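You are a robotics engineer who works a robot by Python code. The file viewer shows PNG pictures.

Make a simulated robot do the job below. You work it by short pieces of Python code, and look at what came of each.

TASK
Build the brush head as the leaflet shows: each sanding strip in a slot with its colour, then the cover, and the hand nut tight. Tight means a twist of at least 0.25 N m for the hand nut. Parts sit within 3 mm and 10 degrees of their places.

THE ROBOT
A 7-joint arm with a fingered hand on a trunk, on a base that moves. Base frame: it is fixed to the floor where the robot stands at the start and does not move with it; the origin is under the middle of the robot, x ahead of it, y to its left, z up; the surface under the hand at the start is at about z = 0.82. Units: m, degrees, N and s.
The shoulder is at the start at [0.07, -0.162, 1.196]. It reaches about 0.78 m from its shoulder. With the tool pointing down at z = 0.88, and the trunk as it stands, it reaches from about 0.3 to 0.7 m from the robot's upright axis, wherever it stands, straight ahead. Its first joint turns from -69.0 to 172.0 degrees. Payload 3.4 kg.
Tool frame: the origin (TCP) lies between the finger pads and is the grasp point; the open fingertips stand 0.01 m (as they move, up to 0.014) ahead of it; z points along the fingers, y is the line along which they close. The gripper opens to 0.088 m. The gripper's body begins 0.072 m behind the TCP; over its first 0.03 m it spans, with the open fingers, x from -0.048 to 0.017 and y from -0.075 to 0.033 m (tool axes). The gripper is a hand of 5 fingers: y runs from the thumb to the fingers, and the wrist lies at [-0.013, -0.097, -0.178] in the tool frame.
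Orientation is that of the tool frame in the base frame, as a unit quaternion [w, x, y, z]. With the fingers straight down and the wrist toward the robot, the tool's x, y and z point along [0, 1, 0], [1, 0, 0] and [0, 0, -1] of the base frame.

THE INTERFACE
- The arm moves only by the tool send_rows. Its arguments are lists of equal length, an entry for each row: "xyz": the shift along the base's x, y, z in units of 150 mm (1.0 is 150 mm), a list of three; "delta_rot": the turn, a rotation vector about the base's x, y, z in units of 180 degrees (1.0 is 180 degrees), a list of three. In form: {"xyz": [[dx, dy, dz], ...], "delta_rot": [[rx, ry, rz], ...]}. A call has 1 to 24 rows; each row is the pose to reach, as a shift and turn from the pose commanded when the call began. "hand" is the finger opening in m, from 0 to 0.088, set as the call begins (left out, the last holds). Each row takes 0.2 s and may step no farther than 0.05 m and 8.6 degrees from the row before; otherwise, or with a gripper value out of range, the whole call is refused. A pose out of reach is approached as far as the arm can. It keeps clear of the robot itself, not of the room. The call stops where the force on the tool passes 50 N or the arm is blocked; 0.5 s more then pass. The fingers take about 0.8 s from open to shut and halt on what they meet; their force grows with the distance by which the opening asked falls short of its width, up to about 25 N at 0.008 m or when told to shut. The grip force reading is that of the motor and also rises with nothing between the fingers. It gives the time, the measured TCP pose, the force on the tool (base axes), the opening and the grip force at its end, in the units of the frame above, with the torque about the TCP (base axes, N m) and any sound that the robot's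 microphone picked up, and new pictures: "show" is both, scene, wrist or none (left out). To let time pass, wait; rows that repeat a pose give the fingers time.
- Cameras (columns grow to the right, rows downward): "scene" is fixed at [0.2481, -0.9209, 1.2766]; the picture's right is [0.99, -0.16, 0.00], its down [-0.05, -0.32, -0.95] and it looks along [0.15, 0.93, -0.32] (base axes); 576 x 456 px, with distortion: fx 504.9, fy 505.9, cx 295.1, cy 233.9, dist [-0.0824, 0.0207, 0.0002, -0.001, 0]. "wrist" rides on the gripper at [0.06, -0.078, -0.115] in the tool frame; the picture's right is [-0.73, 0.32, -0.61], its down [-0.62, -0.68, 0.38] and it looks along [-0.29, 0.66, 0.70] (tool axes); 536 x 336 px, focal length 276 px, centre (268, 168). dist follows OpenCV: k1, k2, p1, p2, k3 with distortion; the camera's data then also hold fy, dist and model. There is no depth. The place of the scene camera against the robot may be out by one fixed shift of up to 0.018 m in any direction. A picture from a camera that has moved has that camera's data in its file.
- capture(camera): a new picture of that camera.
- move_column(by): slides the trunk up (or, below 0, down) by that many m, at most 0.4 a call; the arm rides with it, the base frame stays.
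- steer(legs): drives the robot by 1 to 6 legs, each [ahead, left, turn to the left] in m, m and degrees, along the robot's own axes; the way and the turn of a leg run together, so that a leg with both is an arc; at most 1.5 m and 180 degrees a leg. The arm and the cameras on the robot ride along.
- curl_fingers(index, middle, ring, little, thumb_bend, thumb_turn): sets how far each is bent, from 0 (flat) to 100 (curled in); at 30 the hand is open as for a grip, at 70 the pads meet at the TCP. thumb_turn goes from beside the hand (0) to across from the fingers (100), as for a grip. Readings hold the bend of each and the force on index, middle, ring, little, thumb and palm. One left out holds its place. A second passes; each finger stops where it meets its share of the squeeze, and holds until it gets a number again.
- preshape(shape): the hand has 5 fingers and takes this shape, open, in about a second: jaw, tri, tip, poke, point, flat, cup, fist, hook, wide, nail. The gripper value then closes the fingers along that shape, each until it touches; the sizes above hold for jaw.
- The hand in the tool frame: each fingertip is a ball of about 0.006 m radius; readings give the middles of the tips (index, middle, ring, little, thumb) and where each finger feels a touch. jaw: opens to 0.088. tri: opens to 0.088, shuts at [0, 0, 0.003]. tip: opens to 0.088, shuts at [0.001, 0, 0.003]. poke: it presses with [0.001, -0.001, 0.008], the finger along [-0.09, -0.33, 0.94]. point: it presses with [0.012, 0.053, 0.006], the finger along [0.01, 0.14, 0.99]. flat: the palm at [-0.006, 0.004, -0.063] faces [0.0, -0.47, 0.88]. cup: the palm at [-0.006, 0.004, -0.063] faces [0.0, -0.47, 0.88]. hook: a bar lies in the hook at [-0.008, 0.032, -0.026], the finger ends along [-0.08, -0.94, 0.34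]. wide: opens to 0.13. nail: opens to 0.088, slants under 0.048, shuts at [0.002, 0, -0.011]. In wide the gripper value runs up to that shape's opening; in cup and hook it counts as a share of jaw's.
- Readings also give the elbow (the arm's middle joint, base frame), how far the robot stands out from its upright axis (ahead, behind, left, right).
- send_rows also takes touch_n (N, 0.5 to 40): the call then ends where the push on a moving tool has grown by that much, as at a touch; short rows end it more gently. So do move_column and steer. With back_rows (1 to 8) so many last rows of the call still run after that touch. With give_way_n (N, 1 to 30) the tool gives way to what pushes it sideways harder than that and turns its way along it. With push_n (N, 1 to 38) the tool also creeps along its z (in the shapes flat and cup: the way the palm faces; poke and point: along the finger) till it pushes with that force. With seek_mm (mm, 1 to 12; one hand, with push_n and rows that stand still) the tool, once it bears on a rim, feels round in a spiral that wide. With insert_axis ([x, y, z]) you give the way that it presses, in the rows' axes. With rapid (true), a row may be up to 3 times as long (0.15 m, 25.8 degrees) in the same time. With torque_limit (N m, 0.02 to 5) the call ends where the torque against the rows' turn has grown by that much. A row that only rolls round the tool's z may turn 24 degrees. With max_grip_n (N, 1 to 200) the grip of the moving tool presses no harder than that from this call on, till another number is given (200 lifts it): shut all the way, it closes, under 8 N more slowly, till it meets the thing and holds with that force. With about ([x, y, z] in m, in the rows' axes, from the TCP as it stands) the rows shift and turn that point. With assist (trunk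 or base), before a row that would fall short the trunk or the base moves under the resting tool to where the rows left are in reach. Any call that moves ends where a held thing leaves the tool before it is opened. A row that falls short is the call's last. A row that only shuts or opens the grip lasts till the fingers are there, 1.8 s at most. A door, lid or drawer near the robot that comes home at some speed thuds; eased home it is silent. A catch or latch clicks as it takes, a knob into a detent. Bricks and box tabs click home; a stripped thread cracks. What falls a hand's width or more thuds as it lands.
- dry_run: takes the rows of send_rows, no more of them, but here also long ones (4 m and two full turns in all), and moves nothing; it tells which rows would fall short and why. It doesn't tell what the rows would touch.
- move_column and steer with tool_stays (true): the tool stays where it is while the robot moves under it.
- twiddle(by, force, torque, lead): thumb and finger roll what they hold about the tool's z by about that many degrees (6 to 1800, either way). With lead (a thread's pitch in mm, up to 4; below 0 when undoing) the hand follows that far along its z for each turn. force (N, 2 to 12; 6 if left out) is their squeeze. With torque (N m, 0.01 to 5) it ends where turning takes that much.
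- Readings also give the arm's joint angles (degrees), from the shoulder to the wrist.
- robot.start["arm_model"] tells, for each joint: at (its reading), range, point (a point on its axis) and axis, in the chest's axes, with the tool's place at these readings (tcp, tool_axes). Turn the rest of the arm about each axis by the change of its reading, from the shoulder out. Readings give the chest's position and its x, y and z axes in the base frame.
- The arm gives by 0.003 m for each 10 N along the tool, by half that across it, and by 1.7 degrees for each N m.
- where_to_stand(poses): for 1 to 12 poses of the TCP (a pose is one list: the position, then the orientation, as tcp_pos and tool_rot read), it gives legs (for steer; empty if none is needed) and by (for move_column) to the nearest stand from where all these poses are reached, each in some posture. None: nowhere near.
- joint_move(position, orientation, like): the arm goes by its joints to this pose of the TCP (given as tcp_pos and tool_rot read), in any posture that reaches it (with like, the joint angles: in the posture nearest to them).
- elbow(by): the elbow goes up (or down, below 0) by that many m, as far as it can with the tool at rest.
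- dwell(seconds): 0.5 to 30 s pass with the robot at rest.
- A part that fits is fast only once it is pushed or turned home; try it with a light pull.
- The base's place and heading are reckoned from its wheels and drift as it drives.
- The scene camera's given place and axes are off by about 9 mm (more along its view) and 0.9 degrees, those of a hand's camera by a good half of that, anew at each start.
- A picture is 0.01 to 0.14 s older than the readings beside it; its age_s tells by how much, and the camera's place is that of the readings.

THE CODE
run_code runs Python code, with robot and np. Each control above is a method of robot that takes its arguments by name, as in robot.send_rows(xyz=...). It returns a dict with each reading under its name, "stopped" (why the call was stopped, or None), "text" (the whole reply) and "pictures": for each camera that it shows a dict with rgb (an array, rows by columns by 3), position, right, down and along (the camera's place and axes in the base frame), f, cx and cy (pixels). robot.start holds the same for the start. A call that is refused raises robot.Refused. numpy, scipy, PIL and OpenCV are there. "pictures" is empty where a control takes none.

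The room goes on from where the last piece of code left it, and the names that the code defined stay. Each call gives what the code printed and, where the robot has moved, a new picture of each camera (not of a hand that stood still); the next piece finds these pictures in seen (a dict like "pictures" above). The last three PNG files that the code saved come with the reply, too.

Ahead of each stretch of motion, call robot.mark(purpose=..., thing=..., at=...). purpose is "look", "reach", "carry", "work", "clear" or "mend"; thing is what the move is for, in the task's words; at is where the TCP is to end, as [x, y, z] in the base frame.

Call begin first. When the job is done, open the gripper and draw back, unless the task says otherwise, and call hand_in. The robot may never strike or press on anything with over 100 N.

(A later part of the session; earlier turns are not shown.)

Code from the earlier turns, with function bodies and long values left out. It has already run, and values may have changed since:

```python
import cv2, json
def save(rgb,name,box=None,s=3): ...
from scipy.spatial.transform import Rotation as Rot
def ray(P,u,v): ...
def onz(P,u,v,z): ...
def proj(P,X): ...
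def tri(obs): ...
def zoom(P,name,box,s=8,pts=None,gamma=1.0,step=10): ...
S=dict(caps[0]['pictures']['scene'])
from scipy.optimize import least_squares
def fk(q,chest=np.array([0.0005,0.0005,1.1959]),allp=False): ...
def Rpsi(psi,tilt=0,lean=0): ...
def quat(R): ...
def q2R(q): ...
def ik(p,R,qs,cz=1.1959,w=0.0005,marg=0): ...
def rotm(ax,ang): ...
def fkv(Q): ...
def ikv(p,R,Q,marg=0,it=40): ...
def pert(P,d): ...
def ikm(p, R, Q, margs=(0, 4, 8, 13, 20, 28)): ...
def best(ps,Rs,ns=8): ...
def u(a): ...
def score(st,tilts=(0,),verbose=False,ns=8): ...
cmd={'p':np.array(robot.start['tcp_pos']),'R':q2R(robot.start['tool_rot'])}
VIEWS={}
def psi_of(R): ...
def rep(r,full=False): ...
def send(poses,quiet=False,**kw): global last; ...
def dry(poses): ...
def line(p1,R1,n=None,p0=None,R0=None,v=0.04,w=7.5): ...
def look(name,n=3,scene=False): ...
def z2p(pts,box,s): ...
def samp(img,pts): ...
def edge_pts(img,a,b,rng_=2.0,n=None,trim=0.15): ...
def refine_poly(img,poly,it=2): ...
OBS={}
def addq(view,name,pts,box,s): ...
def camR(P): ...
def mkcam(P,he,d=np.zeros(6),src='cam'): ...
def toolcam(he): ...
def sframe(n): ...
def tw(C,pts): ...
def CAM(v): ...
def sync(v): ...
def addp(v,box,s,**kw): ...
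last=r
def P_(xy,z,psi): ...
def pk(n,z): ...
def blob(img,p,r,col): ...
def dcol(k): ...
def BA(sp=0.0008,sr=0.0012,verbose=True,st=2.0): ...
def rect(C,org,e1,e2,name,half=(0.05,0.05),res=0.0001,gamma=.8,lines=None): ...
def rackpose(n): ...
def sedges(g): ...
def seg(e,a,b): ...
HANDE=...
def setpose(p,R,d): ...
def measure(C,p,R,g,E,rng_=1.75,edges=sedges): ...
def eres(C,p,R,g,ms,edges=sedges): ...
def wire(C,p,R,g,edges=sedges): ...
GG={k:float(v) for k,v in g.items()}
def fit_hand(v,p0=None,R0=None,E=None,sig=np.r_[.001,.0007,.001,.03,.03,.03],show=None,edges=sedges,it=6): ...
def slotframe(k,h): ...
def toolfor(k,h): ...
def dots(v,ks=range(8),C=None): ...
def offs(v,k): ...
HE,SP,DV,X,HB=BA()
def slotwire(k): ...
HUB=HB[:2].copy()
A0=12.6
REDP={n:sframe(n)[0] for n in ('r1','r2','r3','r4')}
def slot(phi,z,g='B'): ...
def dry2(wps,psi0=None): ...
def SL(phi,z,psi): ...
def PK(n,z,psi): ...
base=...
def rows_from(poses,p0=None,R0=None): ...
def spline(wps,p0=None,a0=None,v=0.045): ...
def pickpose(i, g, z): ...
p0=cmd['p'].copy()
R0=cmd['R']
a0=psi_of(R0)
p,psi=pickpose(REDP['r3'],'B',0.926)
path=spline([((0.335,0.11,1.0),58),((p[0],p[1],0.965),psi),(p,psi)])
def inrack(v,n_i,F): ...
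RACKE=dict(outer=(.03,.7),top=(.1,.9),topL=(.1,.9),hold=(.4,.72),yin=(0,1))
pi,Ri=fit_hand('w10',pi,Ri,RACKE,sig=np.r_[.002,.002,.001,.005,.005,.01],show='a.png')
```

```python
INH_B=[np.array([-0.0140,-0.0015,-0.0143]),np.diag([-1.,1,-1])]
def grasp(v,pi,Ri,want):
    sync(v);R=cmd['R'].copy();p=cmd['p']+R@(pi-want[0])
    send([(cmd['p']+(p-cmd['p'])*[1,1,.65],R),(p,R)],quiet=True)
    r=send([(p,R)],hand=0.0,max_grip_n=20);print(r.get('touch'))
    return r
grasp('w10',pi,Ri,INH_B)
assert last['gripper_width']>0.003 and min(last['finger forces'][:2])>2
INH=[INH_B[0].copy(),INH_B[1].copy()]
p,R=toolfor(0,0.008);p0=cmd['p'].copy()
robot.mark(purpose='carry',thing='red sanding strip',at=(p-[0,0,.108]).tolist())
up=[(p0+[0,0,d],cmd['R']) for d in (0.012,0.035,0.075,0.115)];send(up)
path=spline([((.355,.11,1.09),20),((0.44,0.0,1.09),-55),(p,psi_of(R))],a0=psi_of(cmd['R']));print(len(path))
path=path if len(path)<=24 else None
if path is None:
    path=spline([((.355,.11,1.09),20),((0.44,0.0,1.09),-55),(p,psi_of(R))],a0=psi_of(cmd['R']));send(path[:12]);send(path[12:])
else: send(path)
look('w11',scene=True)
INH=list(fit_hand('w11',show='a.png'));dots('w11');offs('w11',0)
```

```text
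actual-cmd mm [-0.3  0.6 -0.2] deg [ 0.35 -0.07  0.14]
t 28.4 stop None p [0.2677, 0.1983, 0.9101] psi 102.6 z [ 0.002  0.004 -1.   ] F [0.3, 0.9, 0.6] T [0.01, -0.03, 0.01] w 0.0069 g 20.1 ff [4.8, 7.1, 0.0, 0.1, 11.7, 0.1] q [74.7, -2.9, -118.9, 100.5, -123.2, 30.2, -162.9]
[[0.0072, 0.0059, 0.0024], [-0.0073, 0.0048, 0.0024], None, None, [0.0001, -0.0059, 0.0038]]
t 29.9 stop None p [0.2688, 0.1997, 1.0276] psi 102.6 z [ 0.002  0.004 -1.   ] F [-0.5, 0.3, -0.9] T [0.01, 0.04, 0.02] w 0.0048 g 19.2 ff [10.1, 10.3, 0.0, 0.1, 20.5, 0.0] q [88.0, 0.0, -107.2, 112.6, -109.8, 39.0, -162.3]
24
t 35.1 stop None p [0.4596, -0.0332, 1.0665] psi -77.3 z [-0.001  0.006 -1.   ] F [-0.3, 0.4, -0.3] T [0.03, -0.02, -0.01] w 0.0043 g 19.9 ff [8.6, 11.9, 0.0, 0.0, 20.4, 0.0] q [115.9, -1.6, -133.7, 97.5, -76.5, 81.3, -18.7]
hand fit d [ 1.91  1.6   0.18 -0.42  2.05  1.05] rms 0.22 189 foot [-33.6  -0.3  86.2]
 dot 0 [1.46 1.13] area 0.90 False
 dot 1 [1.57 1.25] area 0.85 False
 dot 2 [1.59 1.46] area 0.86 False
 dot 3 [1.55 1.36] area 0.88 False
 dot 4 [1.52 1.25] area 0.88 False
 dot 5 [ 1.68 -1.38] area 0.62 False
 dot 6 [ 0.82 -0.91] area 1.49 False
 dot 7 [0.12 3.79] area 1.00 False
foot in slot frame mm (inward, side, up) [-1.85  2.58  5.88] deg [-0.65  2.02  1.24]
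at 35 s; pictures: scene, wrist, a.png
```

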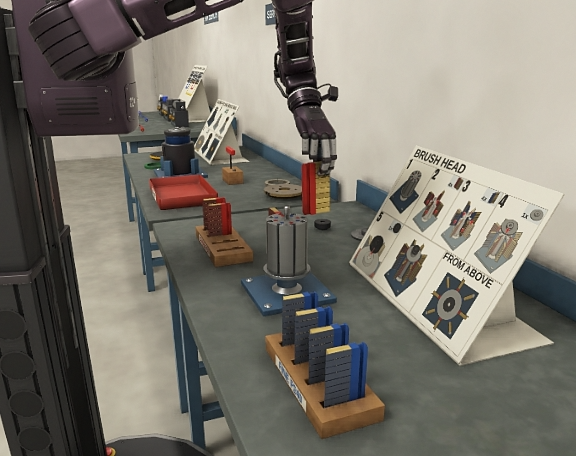

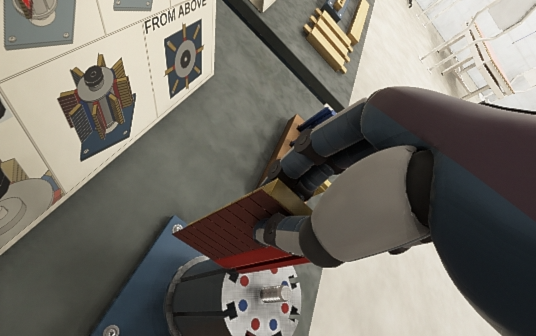

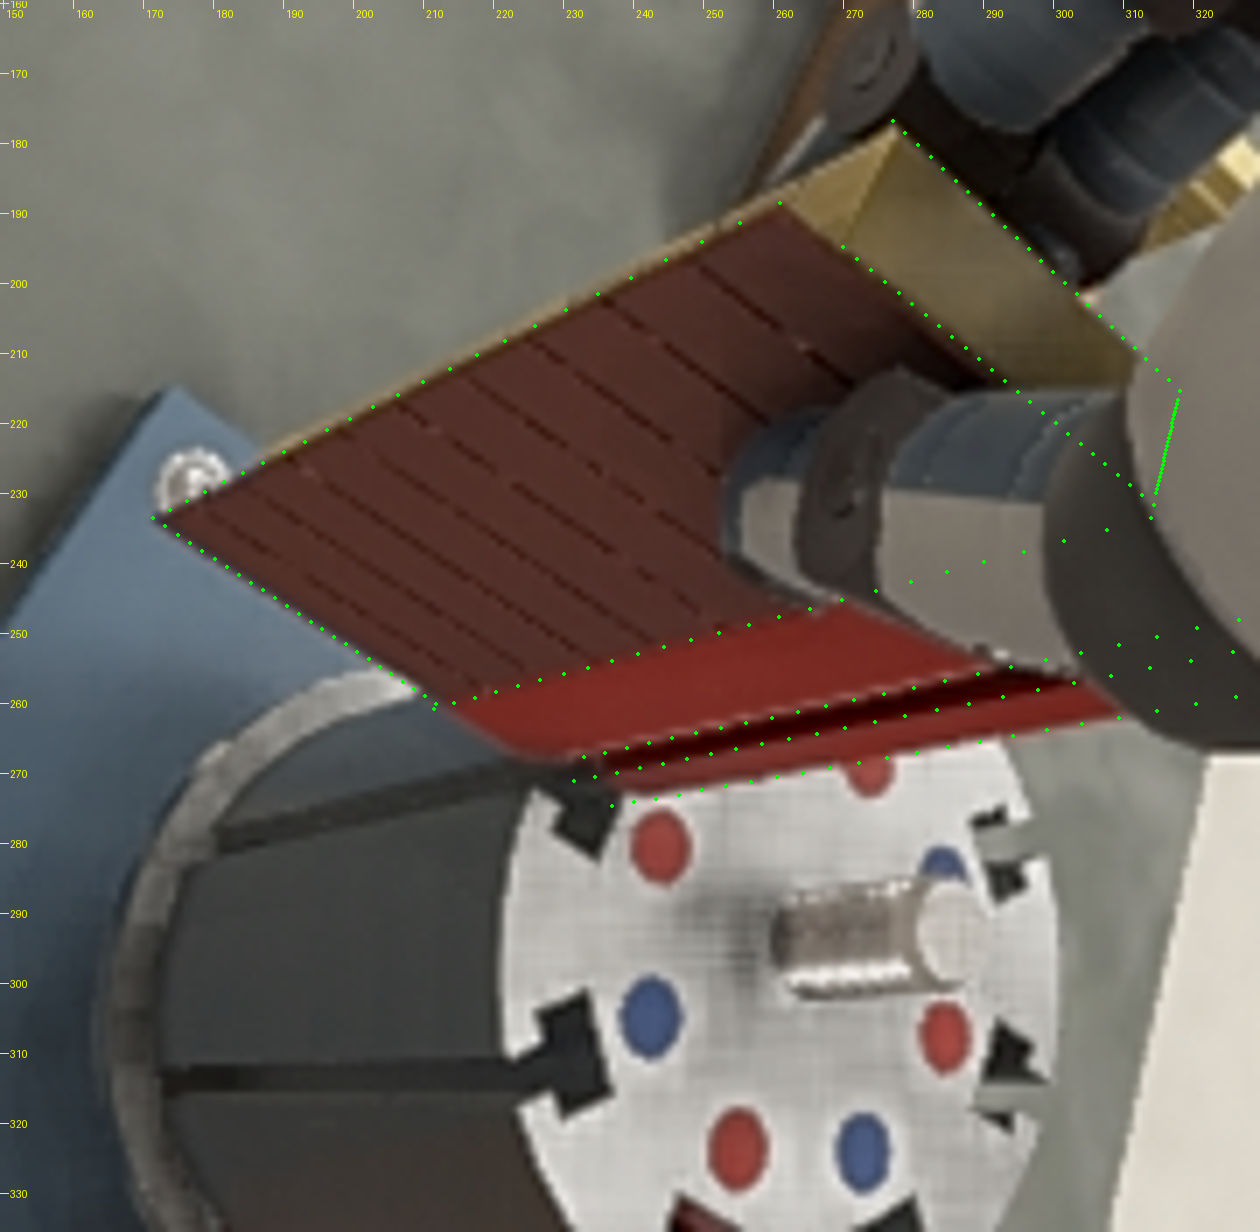

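```python
def dots(v,ks=range(8),C=None,verbose=False):
    C=C or CAM(v);img=VIEWS[v]['rgb'];out=[];cand=[]
    for k in ks:
        P3=X[f'd{k}'];p=proj(C,P3)[0]
        ring=proj(C,P3+0.004*np.c_[np.cos(np.linspace(0,6.28,24)),np.sin(np.linspace(0,6.28,24)),np.zeros(24)]);area=cv2.contourArea(ring.astype(np.float32));rad=np.linalg.norm(ring-p,axis=1).max()
        if not(rad+2<p[0]<535-rad-2 and rad+2<p[1]<335-rad-1): continue
        c=p
        try:
            for _ in range(3): c,a=blob(img,c,rad+2.0,dcol(k))
        except Exception: continue
        I=samp(img,c[None])[0];sat=(I[0]-(I[1]+I[2])/2) if k%2==0 else (I[2]-(I[0]+I[1])/2)
        ok=np.isfinite(c).all() and 0.8<a/area<1.15 and sat>20 and np.linalg.norm(c-p)<6
        if verbose: print(' dot',k,(c-p).round(2),'area %.2f'%(a/area),ok)
        if ok: cand.append((k,c,c-p))
    if cand:
        med=np.median([d for k,c,d in cand],0)
        for k,c,d in cand:
            if np.linalg.norm(d-med)<0.7: OBS[v,f'd{k}']=c;out.append(k)
        print('dots',out,'shift',med.round(2))
    return out
dots('w11')
HE,SP,DV,X,HB=BA();S1=pert(S,SP)
INH=list(fit_hand('w11'));offs('w11',0);sync('w11')
hs=[0.003,0.001,-0.002,-0.006,-0.012,-0.02,-0.03,-0.04,-0.05,-0.06,-0.07,-0.08,-0.09,-0.096,-0.099,-0.102,-0.105]
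dry([toolfor(0,h) for h in hs])
```

```text
dots [0, 1, 2, 3, 4] shift [1.55 1.25]
cost 30.78826729275891 n 188 
he [-0.0002 -0.0001  0.0076  0.0039 -0.0034  0.0058  0.0009 -0.1212  0.0238] 
sd [0.0007 0.0008 0.0013 0.0024 0.002  0.0039 0.0025 0.4468 0.4403] 
s [ 0.0154 -0.0317  0.001  -0.0176 -0.0031  0.0025] 
hub [ 0.3919 -0.0462  0.9769  0.2197  0.0226  0.0258] 12.5894845955123 [0.0006 0.0006 0.0014 0.0041 0.0001 0.0004]
{'w0': [0.3, -0.5, 0.2], 'w1': [0.1, -0.2, 0.0], 'w11': [0.2, -0.1, -0.5], 'w2': [-0.9, -0.2, -0.2], 'w3': [0.7, 1.0, 0.1], 'w5': [-0.1, -0.3, 0.0], 'w6': [0.2, 0.4, 0.5], 'w7': [-0.3, 0.3, -0.2], 'w8': [-0.3, -0.1, 0.0]}
hand fit d [ 0.06  0.07 -0.15 -0.06  0.02 -0.08] rms 0.22 189 foot [-33.6  -0.4  86.4]
foot in slot frame mm (inward, side, up) [-2.38  3.37  3.74] deg [-0.71  2.04  1.17]
actual-cmd mm [ 0.8 -1.6 -2.2] deg [0.21 0.08 0.19]
every row is in reach
fingertips at the last pose, as now bent (base frame): [[0.468, -0.036, 0.955], [0.454, -0.039, 0.955], [0.439, -0.029, 1.014], [0.429, -0.03, 1.018], [0.457, -0.02, 0.955]]
at 35 s; pictures: scene, wrist
```

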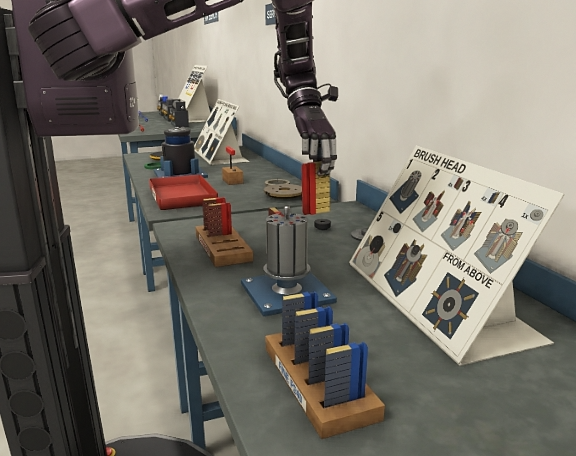

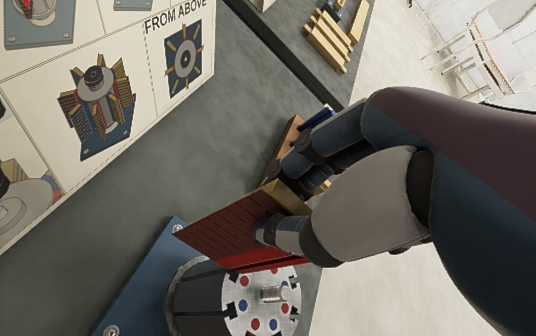

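```python
def localise(v):
    # pose of this view from the hub's dots, everything else held
    ks=dots(v)
    if len(ks)<2: print('few dots');return False
    P3=np.array([X[f'd{k}'] for k in ks]);ob=np.array([OBS[v,f'd{k}'] for k in ks])
    r=least_squares(lambda d:np.r_[(proj(mkcam(VIEWS[v],HE,d),P3)-ob).ravel()/0.15,d/np.r_[[.0008]*3,[.0012]*3]],np.zeros(6),x_scale='jac');DV[v]=r.x
    return True
HS=[-0.001,-0.005,-0.011,-0.02,-0.03,-0.04,-0.05,-0.06,-0.07,-0.08,-0.09,-0.096,-0.099,-0.102,-0.104,-0.106,-0.108]
INS=dict(outer=(.03,.9),top=(.1,.5),topL=(.08,.85),hold=(.45,.9))
def insert(k,name,E=None,edges=sedges):
    r=send([toolfor(k,h) for h in HS],touch_n=4);look(name,scene=True)
    localise(name)
    fit_hand(name,E=E or INS,edges=edges);return offs(name,k)
send([toolfor(0,0.004),toolfor(0,0.003)]);look('w12')
INH=list(fit_hand('w12'));localise('w12');e=offs('w12',0);sync('w12')
if np.linalg.norm(e[:2])<0.0013:
    insert(0,'w13');zoom(VIEWS['w13s'],'b.png',(255,180,345,290),10,gamma=.8)
```

```text
t 36.0 stop None p [0.4591, -0.0303, 1.0655] psi -78.6 z [-0.029 -0.011 -1.   ] F [-0.3, -0.2, -1.6] T [0.03, 0.0, 0.03] w 0.0043 g 20.2 ff [9.8, 10.3, 0.1, 0.0, 20.1, 0.0] q [116.2, -4.3, -135.5, 94.4, -72.5, 81.0, -20.8]
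hand fit d [-3.02  0.21 -0.3   1.39 -3.19 -0.87] rms 0.53 114 foot [-36.1   1.9  85.4]
dots [1, 2, 3, 4] shift [ 0.2  -0.87]
foot in slot frame mm (inward, side, up) [2.   1.25 4.78] deg [ 1.23 -2.87 -1.01]
actual-cmd mm [-0.1  0.7  0.9] deg [ 0.23 -0.28 -0.14]
at 36 s; pictures: scene, wrist
```

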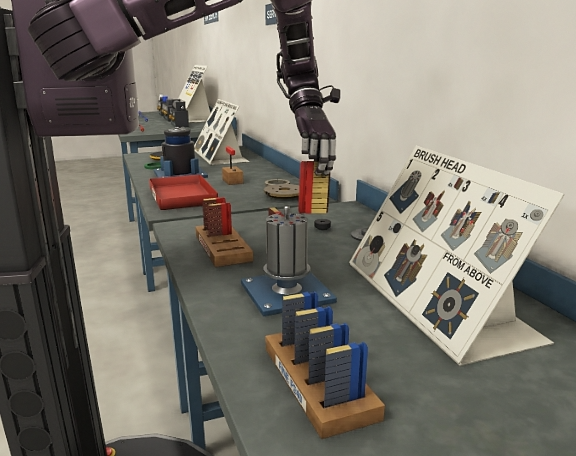

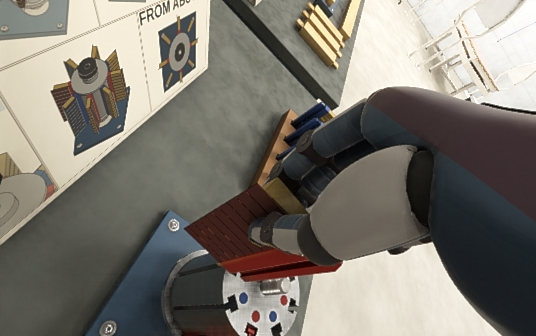

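```python
print(last['text'])
T=toolcam(HE)
zoom(VIEWS['w12'],'a.png',(165,150,365,336),7,gamma=.7,pts=wire(T,*INH,GG))
zoom(VIEWS['w11'],'b.png',(165,150,365,336),7,gamma=.7)
look('w12b',scene=True)
zoom(VIEWS['w12bs'],'c.png',(270,130,350,235),11,gamma=.8)
print(VIEWS['w11']['tips'])
```

```text
time_s: 36.0
tcp_pos: [0.4591, -0.0303, 1.0655]
tool_rot: [0.004, 0.995, 0.099, -0.015]
contact_force: [-0.3, -0.2, -1.6]
wrist_torque: [0.03, 0.0, 0.03]
gripper_width: 0.0043
grip_force: 20.2
shape: tri
bend: [68.0, 70.0, 100.0, 100.0, 68.0, 100.0]
finger forces: [9.8, 10.3, 0.1, 0.0, 20.1, 0.0]
fingertips: [[0.0076, 0.0089, 0.0035], [-0.0093, 0.0062, 0.0016], [-0.0212, -0.0038, -0.055], [-0.0314, -0.0046, -0.0586], [0.0021, -0.011, 0.0023]]
touch: [[0.0068, 0.0059, 0.0025], [-0.0085, 0.0025, 0.003], -, -, [0.0005, -0.0082, 0.0032]]
joint angles: [116.2, -4.3, -135.5, 94.4, -72.5, 81.0, -20.8]
elbow: [0.3545, -0.1195, 1.4133]
joints allow a turn about the tool's z of: [20.0, -130.0]
trunk travel left (down, up): [-0.783, 0.157]
robot x, y, heading: [-0.0001, -0.0039, 0.1]
stands out: [0.522, 0.261, 0.261, 0.261]
chest position: [0.0013, -0.001, 1.2964]
chest axes: [[1.0, 0.0, -0.001], [0.0, 1.0, 0.0008], [0.001, -0.0008, 1.0]]
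[[0.0082, 0.0077, 0.0026], [-0.0058, 0.0077, 0.0038], [-0.0212, -0.0038, -0.055], [-0.0314, -0.0046, -0.0586], [0.0005, -0.0103, 0.0033]]
at 36 s; pictures: a.png, b.png, c.png
```

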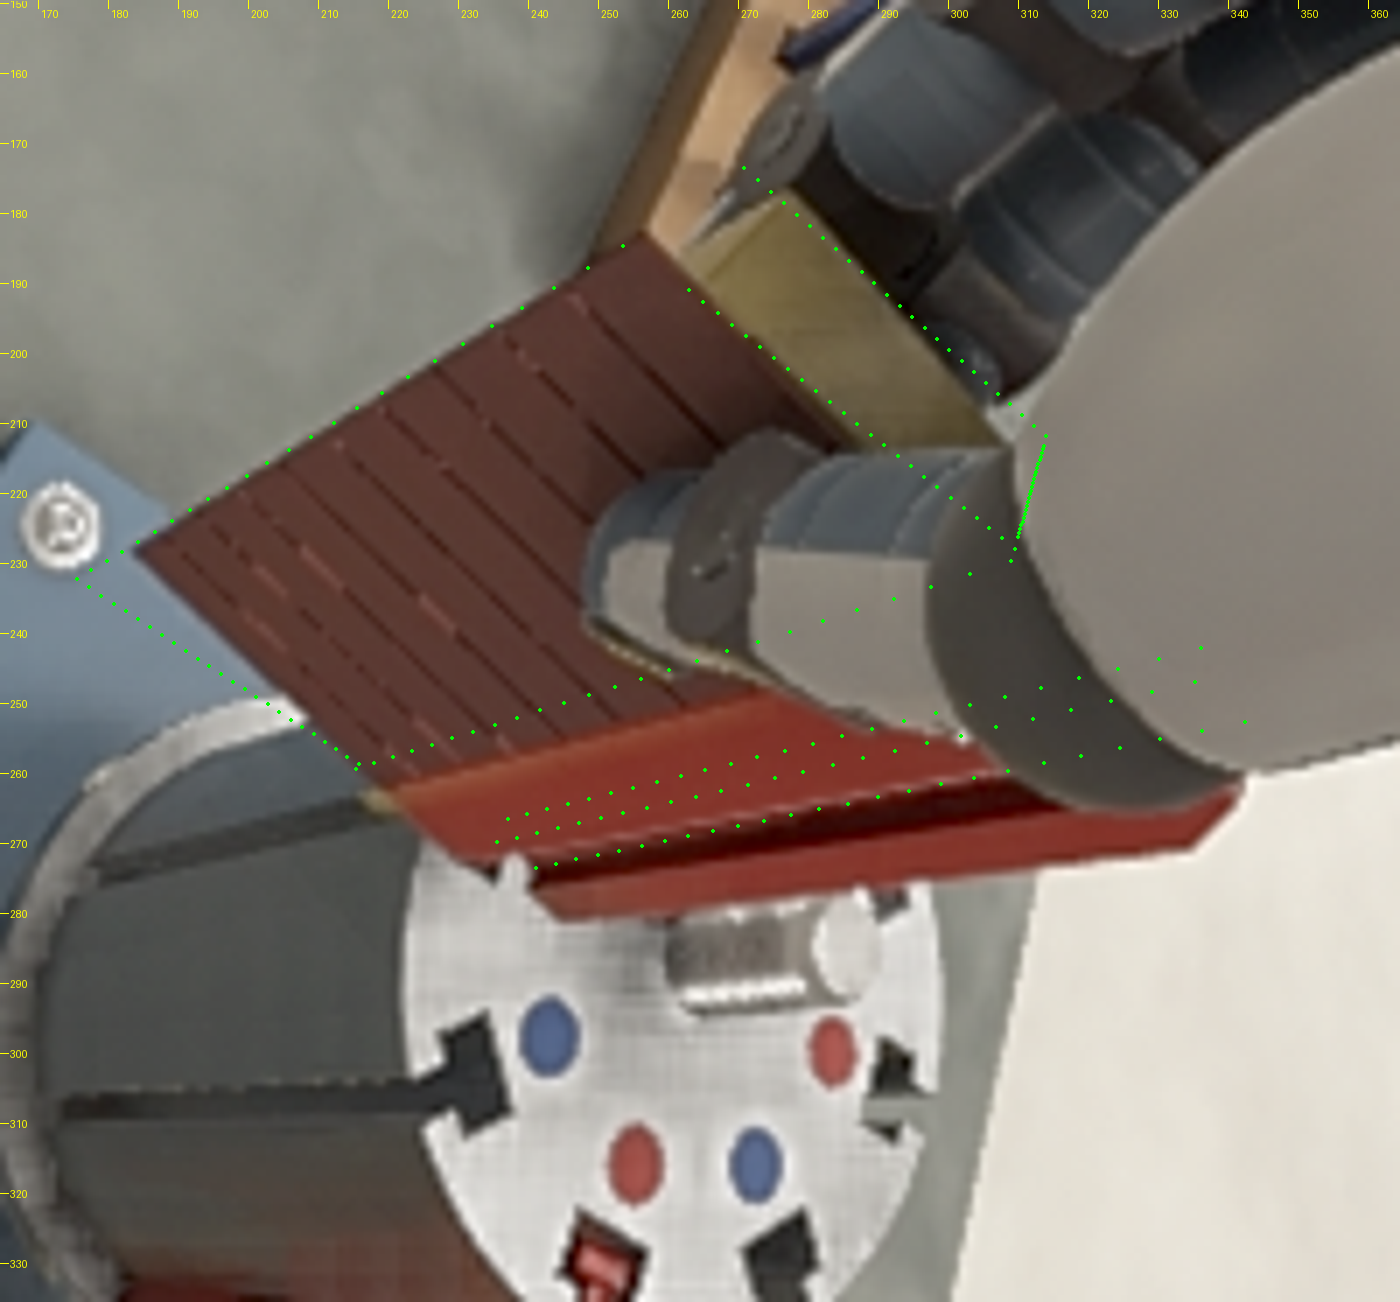

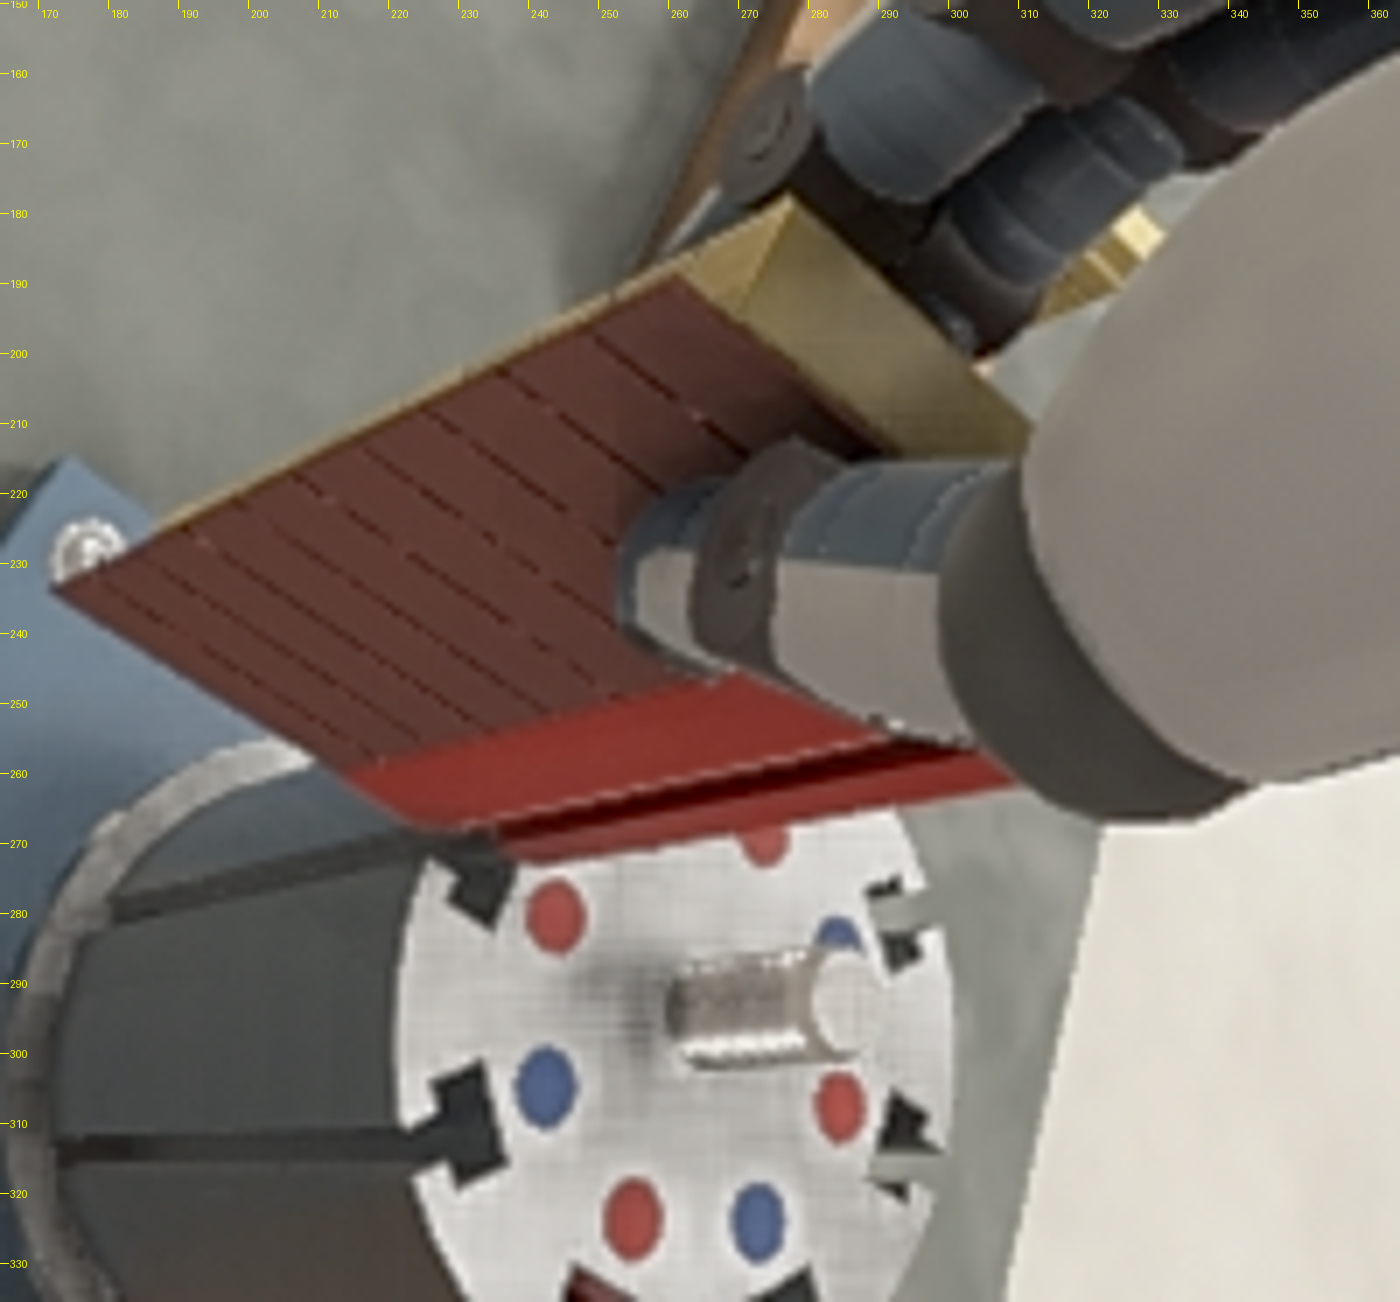

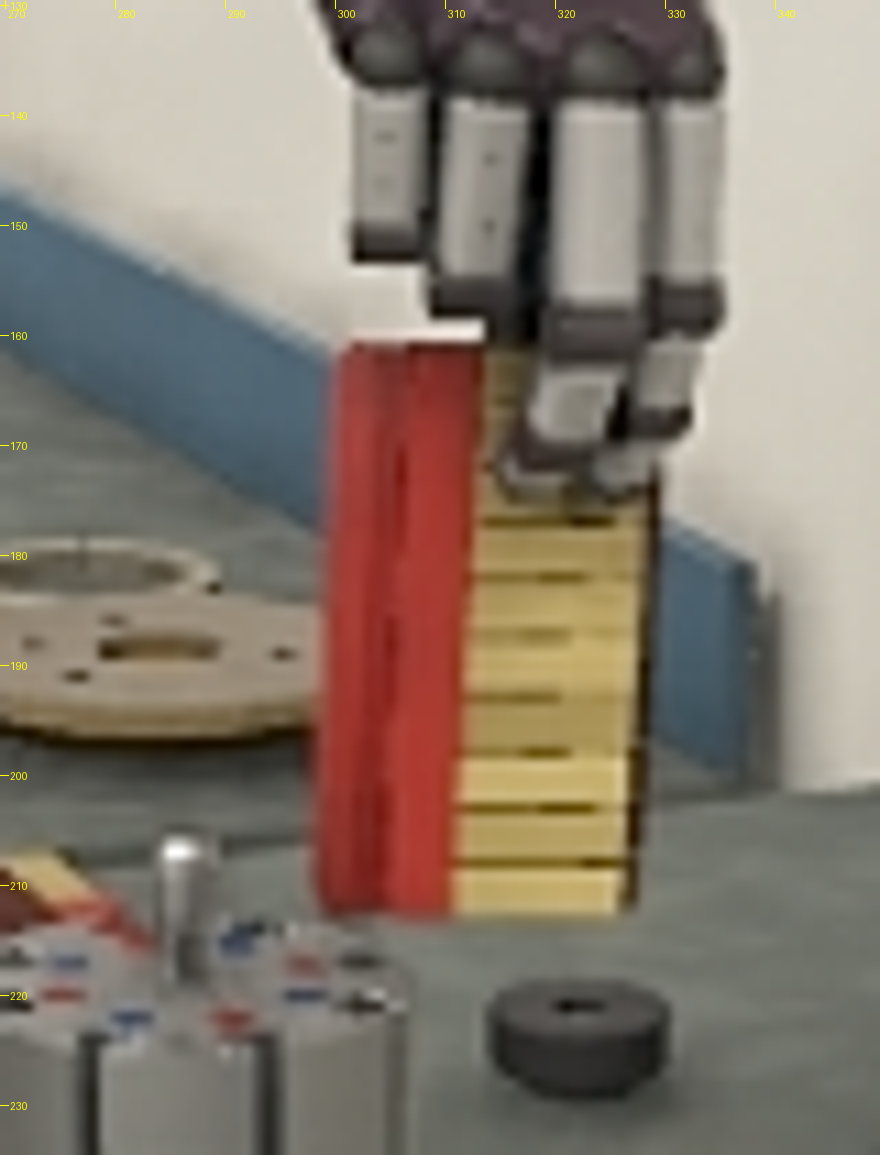

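```python
def fit_pts(pairs,p0,R0):
    T=toolcam(HE);P3=np.array([a for a,b in pairs]);ob=np.array([b for a,b in pairs])
    def f(d):
        p,R=setpose(p0,R0,d);return np.r_[(proj(T,p+P3@R.T)-ob).ravel(),d/np.r_[.003,.003,.002,.2,.2,.3]]
    r=least_squares(f,np.zeros(6),x_scale='jac');print(r.fun.round(1));return setpose(p0,R0,r.x)
g=GG
pp=[([-g['c'],-g['yc'],0],(645,230)),([-g['c'],-g['yc'],-.1],(133,550)),([0,-g['yc'],-.1],(390,790)),([-g['yl'],g['yL'],0],(785,188)),([g['f1'],-g['fw'],-.094],(562,922)),([g['f1'],-g['fw'],-.006],(1195,852))]
p1,R1=fit_pts([(a,z2p(b,(165,150),7)) for a,b in pp],*INH_B)
E2=dict(HANDE);E2['top']=(.1,.4);E2['topL']=(.1,.7)
INH=list(fit_hand('w12b',p1,R1,E2,show='a.png'));print(INH[0],np.degrees(Rot.from_matrix(INH_B[1].T@INH[1]).as_rotvec()))
DV['w12b']=DV['w12'];offs('w12b',0)
print(np.abs(VIEWS['w12b']['rgb'].astype(float)-VIEWS['w12']['rgb']).mean())
C=CAM('w12b');zoom(VIEWS['w12bs'],'c.png',(270,130,350,235),11,gamma=.8,pts=wire(S1,C['tp']+C['tR']@INH[0],C['tR']@INH[1],GG)[::3])
```

```text
[ 0.3  0.6  0.2  0.4 -1.3 -0.4  0.5 -0.6  1.5  0.3 -1.3 -0.3 -0.  -1.3  1.   0.3 -0.2 -0.6]
hand fit d [-0.38 -0.27  0.09 -0.03  0.09 -0.06] rms 0.36 167 foot [-38.8  -3.7  82.7]
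[-0.0135 -0.0055 -0.0164] [  3.4169  -2.2175 -10.2731]
foot in slot frame mm (inward, side, up) [ 4.45 -4.51  7.54] deg [  3.88  -3.96 -11.34]
5.471108001658375
at 36 s; pictures: a.png, c.png
```

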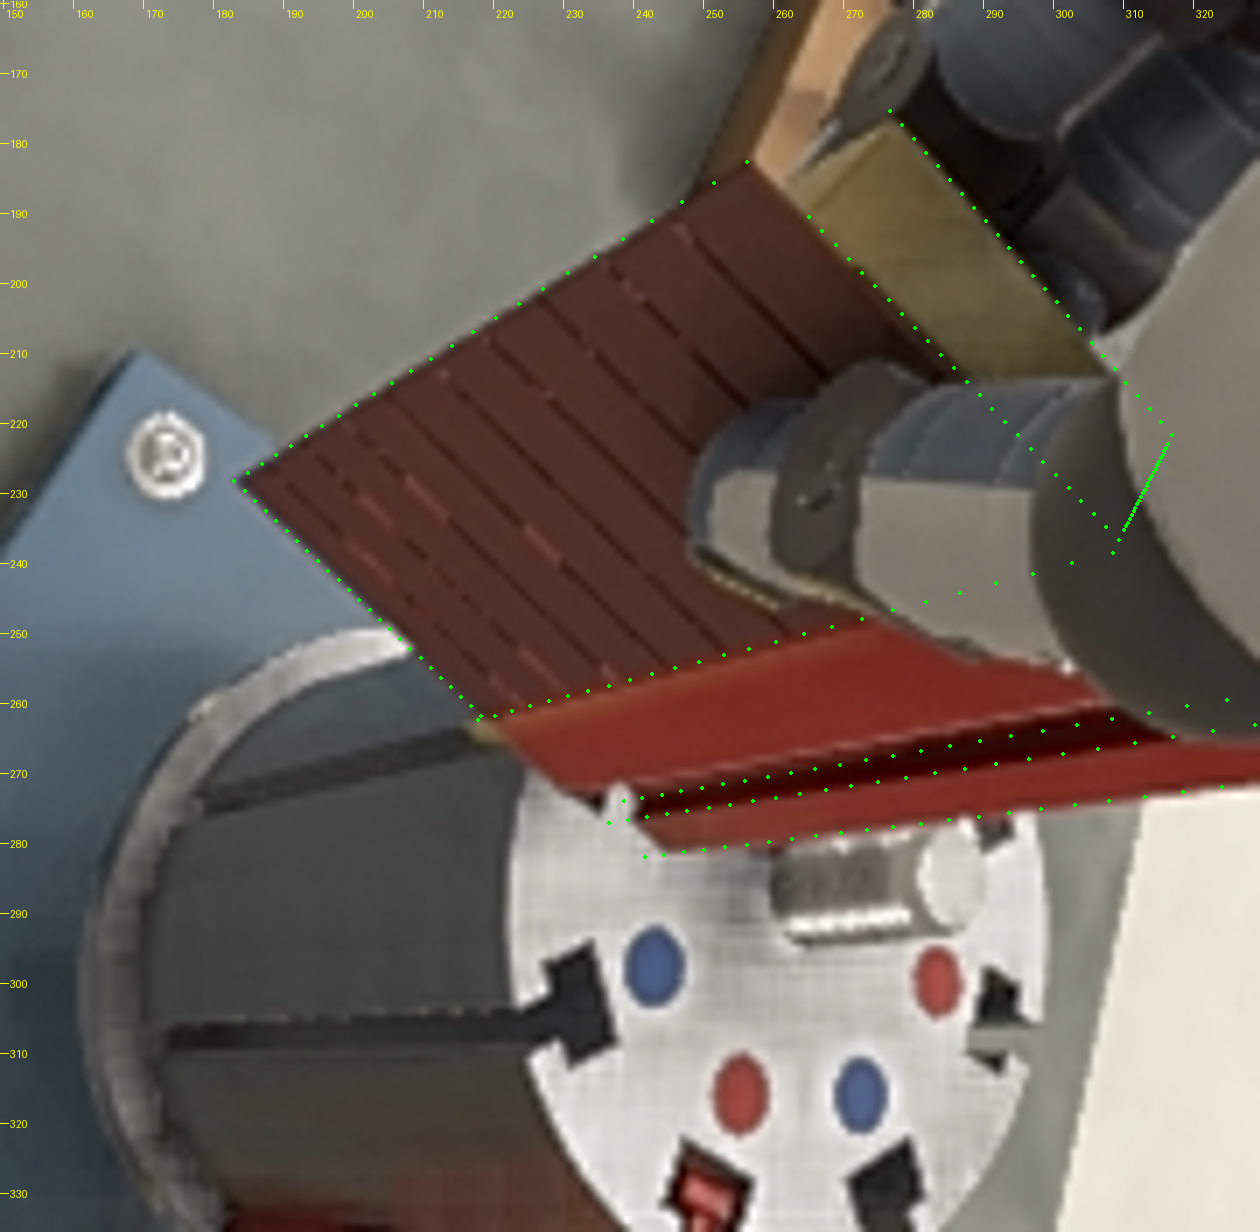

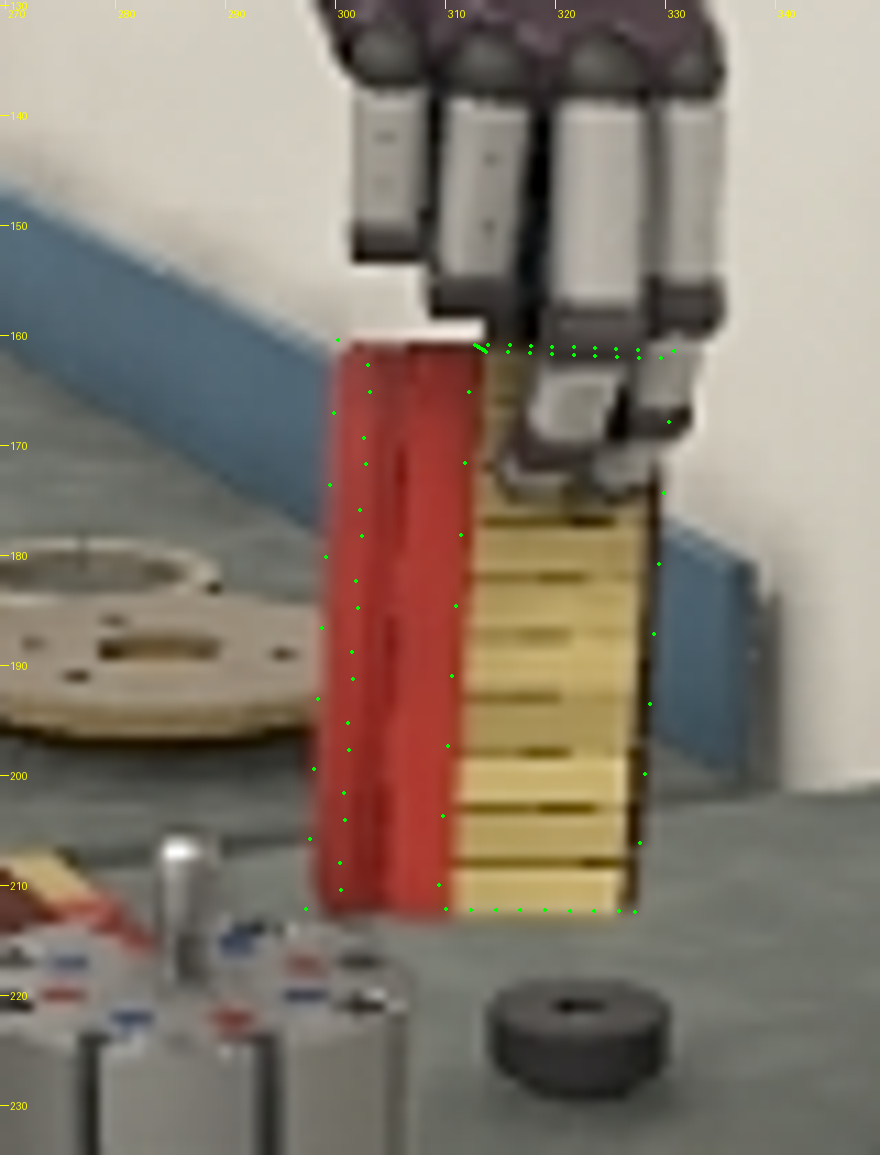

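```python
path=line(*toolfor(0,0.012),n=4)
dry(path+[toolfor(0,h) for h in HS])
r=send(path);look('w13',scene=True);print(r['fingertips'],r['touch'])
INH=list(fit_hand('w13',E=E2,show='a.png'));localise('w13');e=offs('w13',0);sync('w13')
```

```text
every row is in reach
fingertips at the last pose, as now bent (base frame): [[0.468, -0.037, 0.95], [0.453, -0.041, 0.95], [0.437, -0.04, 1.007], [0.427, -0.043, 1.011], [0.456, -0.021, 0.95]]
t 37.1 stop None p [0.4587, -0.0336, 1.0731] psi -67.3 z [ 0.014  0.064 -0.998] F [-0.1, -0.2, -0.7] T [0.0, -0.01, -0.03] w 0.0044 g 19.7 ff [9.2, 11.3, 0.1, 0.0, 20.4, 0.0] q [120.0, 0.2, -135.0, 104.6, -81.8, 73.8, -21.5]
[[0.0076, 0.0089, 0.0035], [-0.0093, 0.0062, 0.0016], [-0.0212, -0.0038, -0.055], [-0.0314, -0.0046, -0.0586], [0.0007, -0.011, 0.003]] [[0.0072, 0.0061, 0.0032], [-0.0088, 0.0023, 0.0028], None, None, [-0.0002, -0.0079, 0.0031]]
hand fit d [ 0.55  0.63 -0.04  0.07  0.21  1.67] rms 0.3 171 foot [-39.2  -2.4  82.7]
dots [1, 4] shift [-0.5   0.77]
foot in slot frame mm (inward, side, up) [ 0.91  1.83 12.39] deg [ 0.22 -0.08  1.48]
actual-cmd mm [-0.2 -0.4  0.3] deg [-0.21  0.25 -0.19]
at 37 s; pictures: scene, wrist, a.png
```

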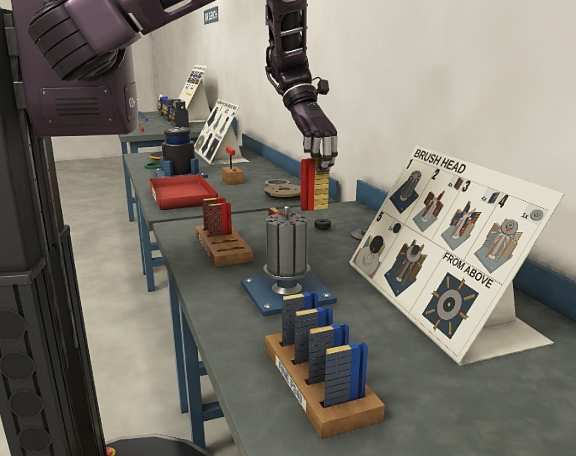

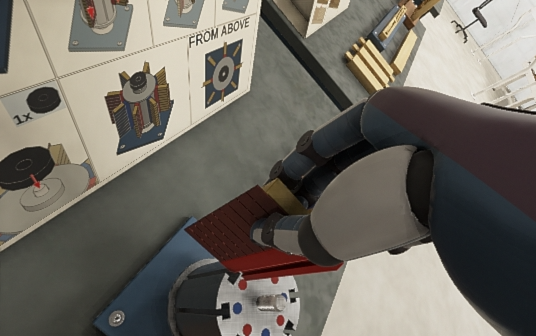

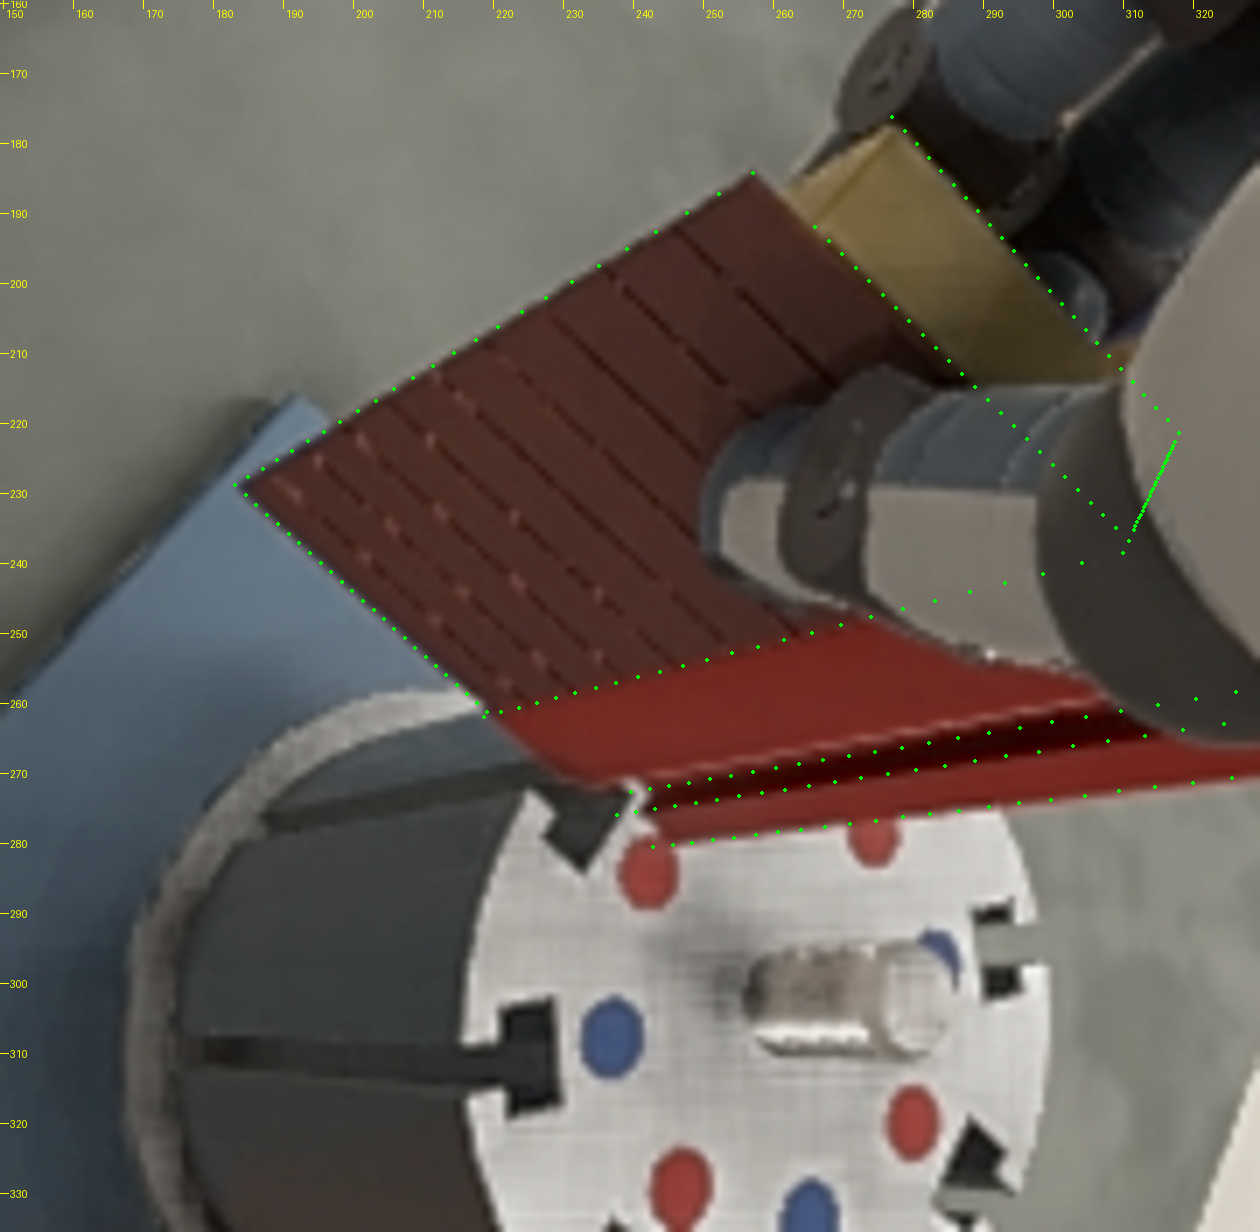

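```python
HS=[0.009,0.006,0.004,0.002,-0.001,-0.005,-0.011,-0.02,-0.03,-0.04,-0.05,-0.06,-0.07,-0.08,-0.09,-0.096,-0.099,-0.102,-0.104,-0.106,-0.108]
def insert(k,name,E=None,edges=sedges,tn=3.5):
    r=send([toolfor(k,h) for h in HS],touch_n=tn);look(name,scene=True)
    fit_hand(name,E=E or INS,edges=edges,show='a.png');return offs(name,k)
insert(0,'w14',dict(outer=(.03,.9),top=(.1,.4),topL=(.1,.7),hold=(.45,.9)));zoom(VIEWS['w14s'],'b.png',(255,170,345,290),10,gamma=.8)
```

```text
t 39.0 stop stopped in row 7: the force on the tool changed by as much as was asked; the commanded pose now lies on the row's line, as far along as the tool got p [0.459, -0.0307, 1.0592] psi -68.9 z [ 0.012  0.065 -0.998] F [0.2, -0.3, 0.9] T [0.02, 0.03, 0.0] w 0.004 g 20.1 ff [7.5, 13.5, 0.0, 0.0, 21.0, 0.0] q [117.8, -0.7, -135.6, 103.0, -82.1, 73.6, -20.0]
hand fit d [ 0.35  1.88 -0.23 -0.48 -0.2   5.87] rms 0.22 82 foot [-40.3   0.7  82.7]
foot in slot frame mm (inward, side, up) [-0.19 -0.47 -0.53] deg [ 0.15 -0.2  -0.09]
at 39 s; pictures: scene, wrist, a.png, b.png
```

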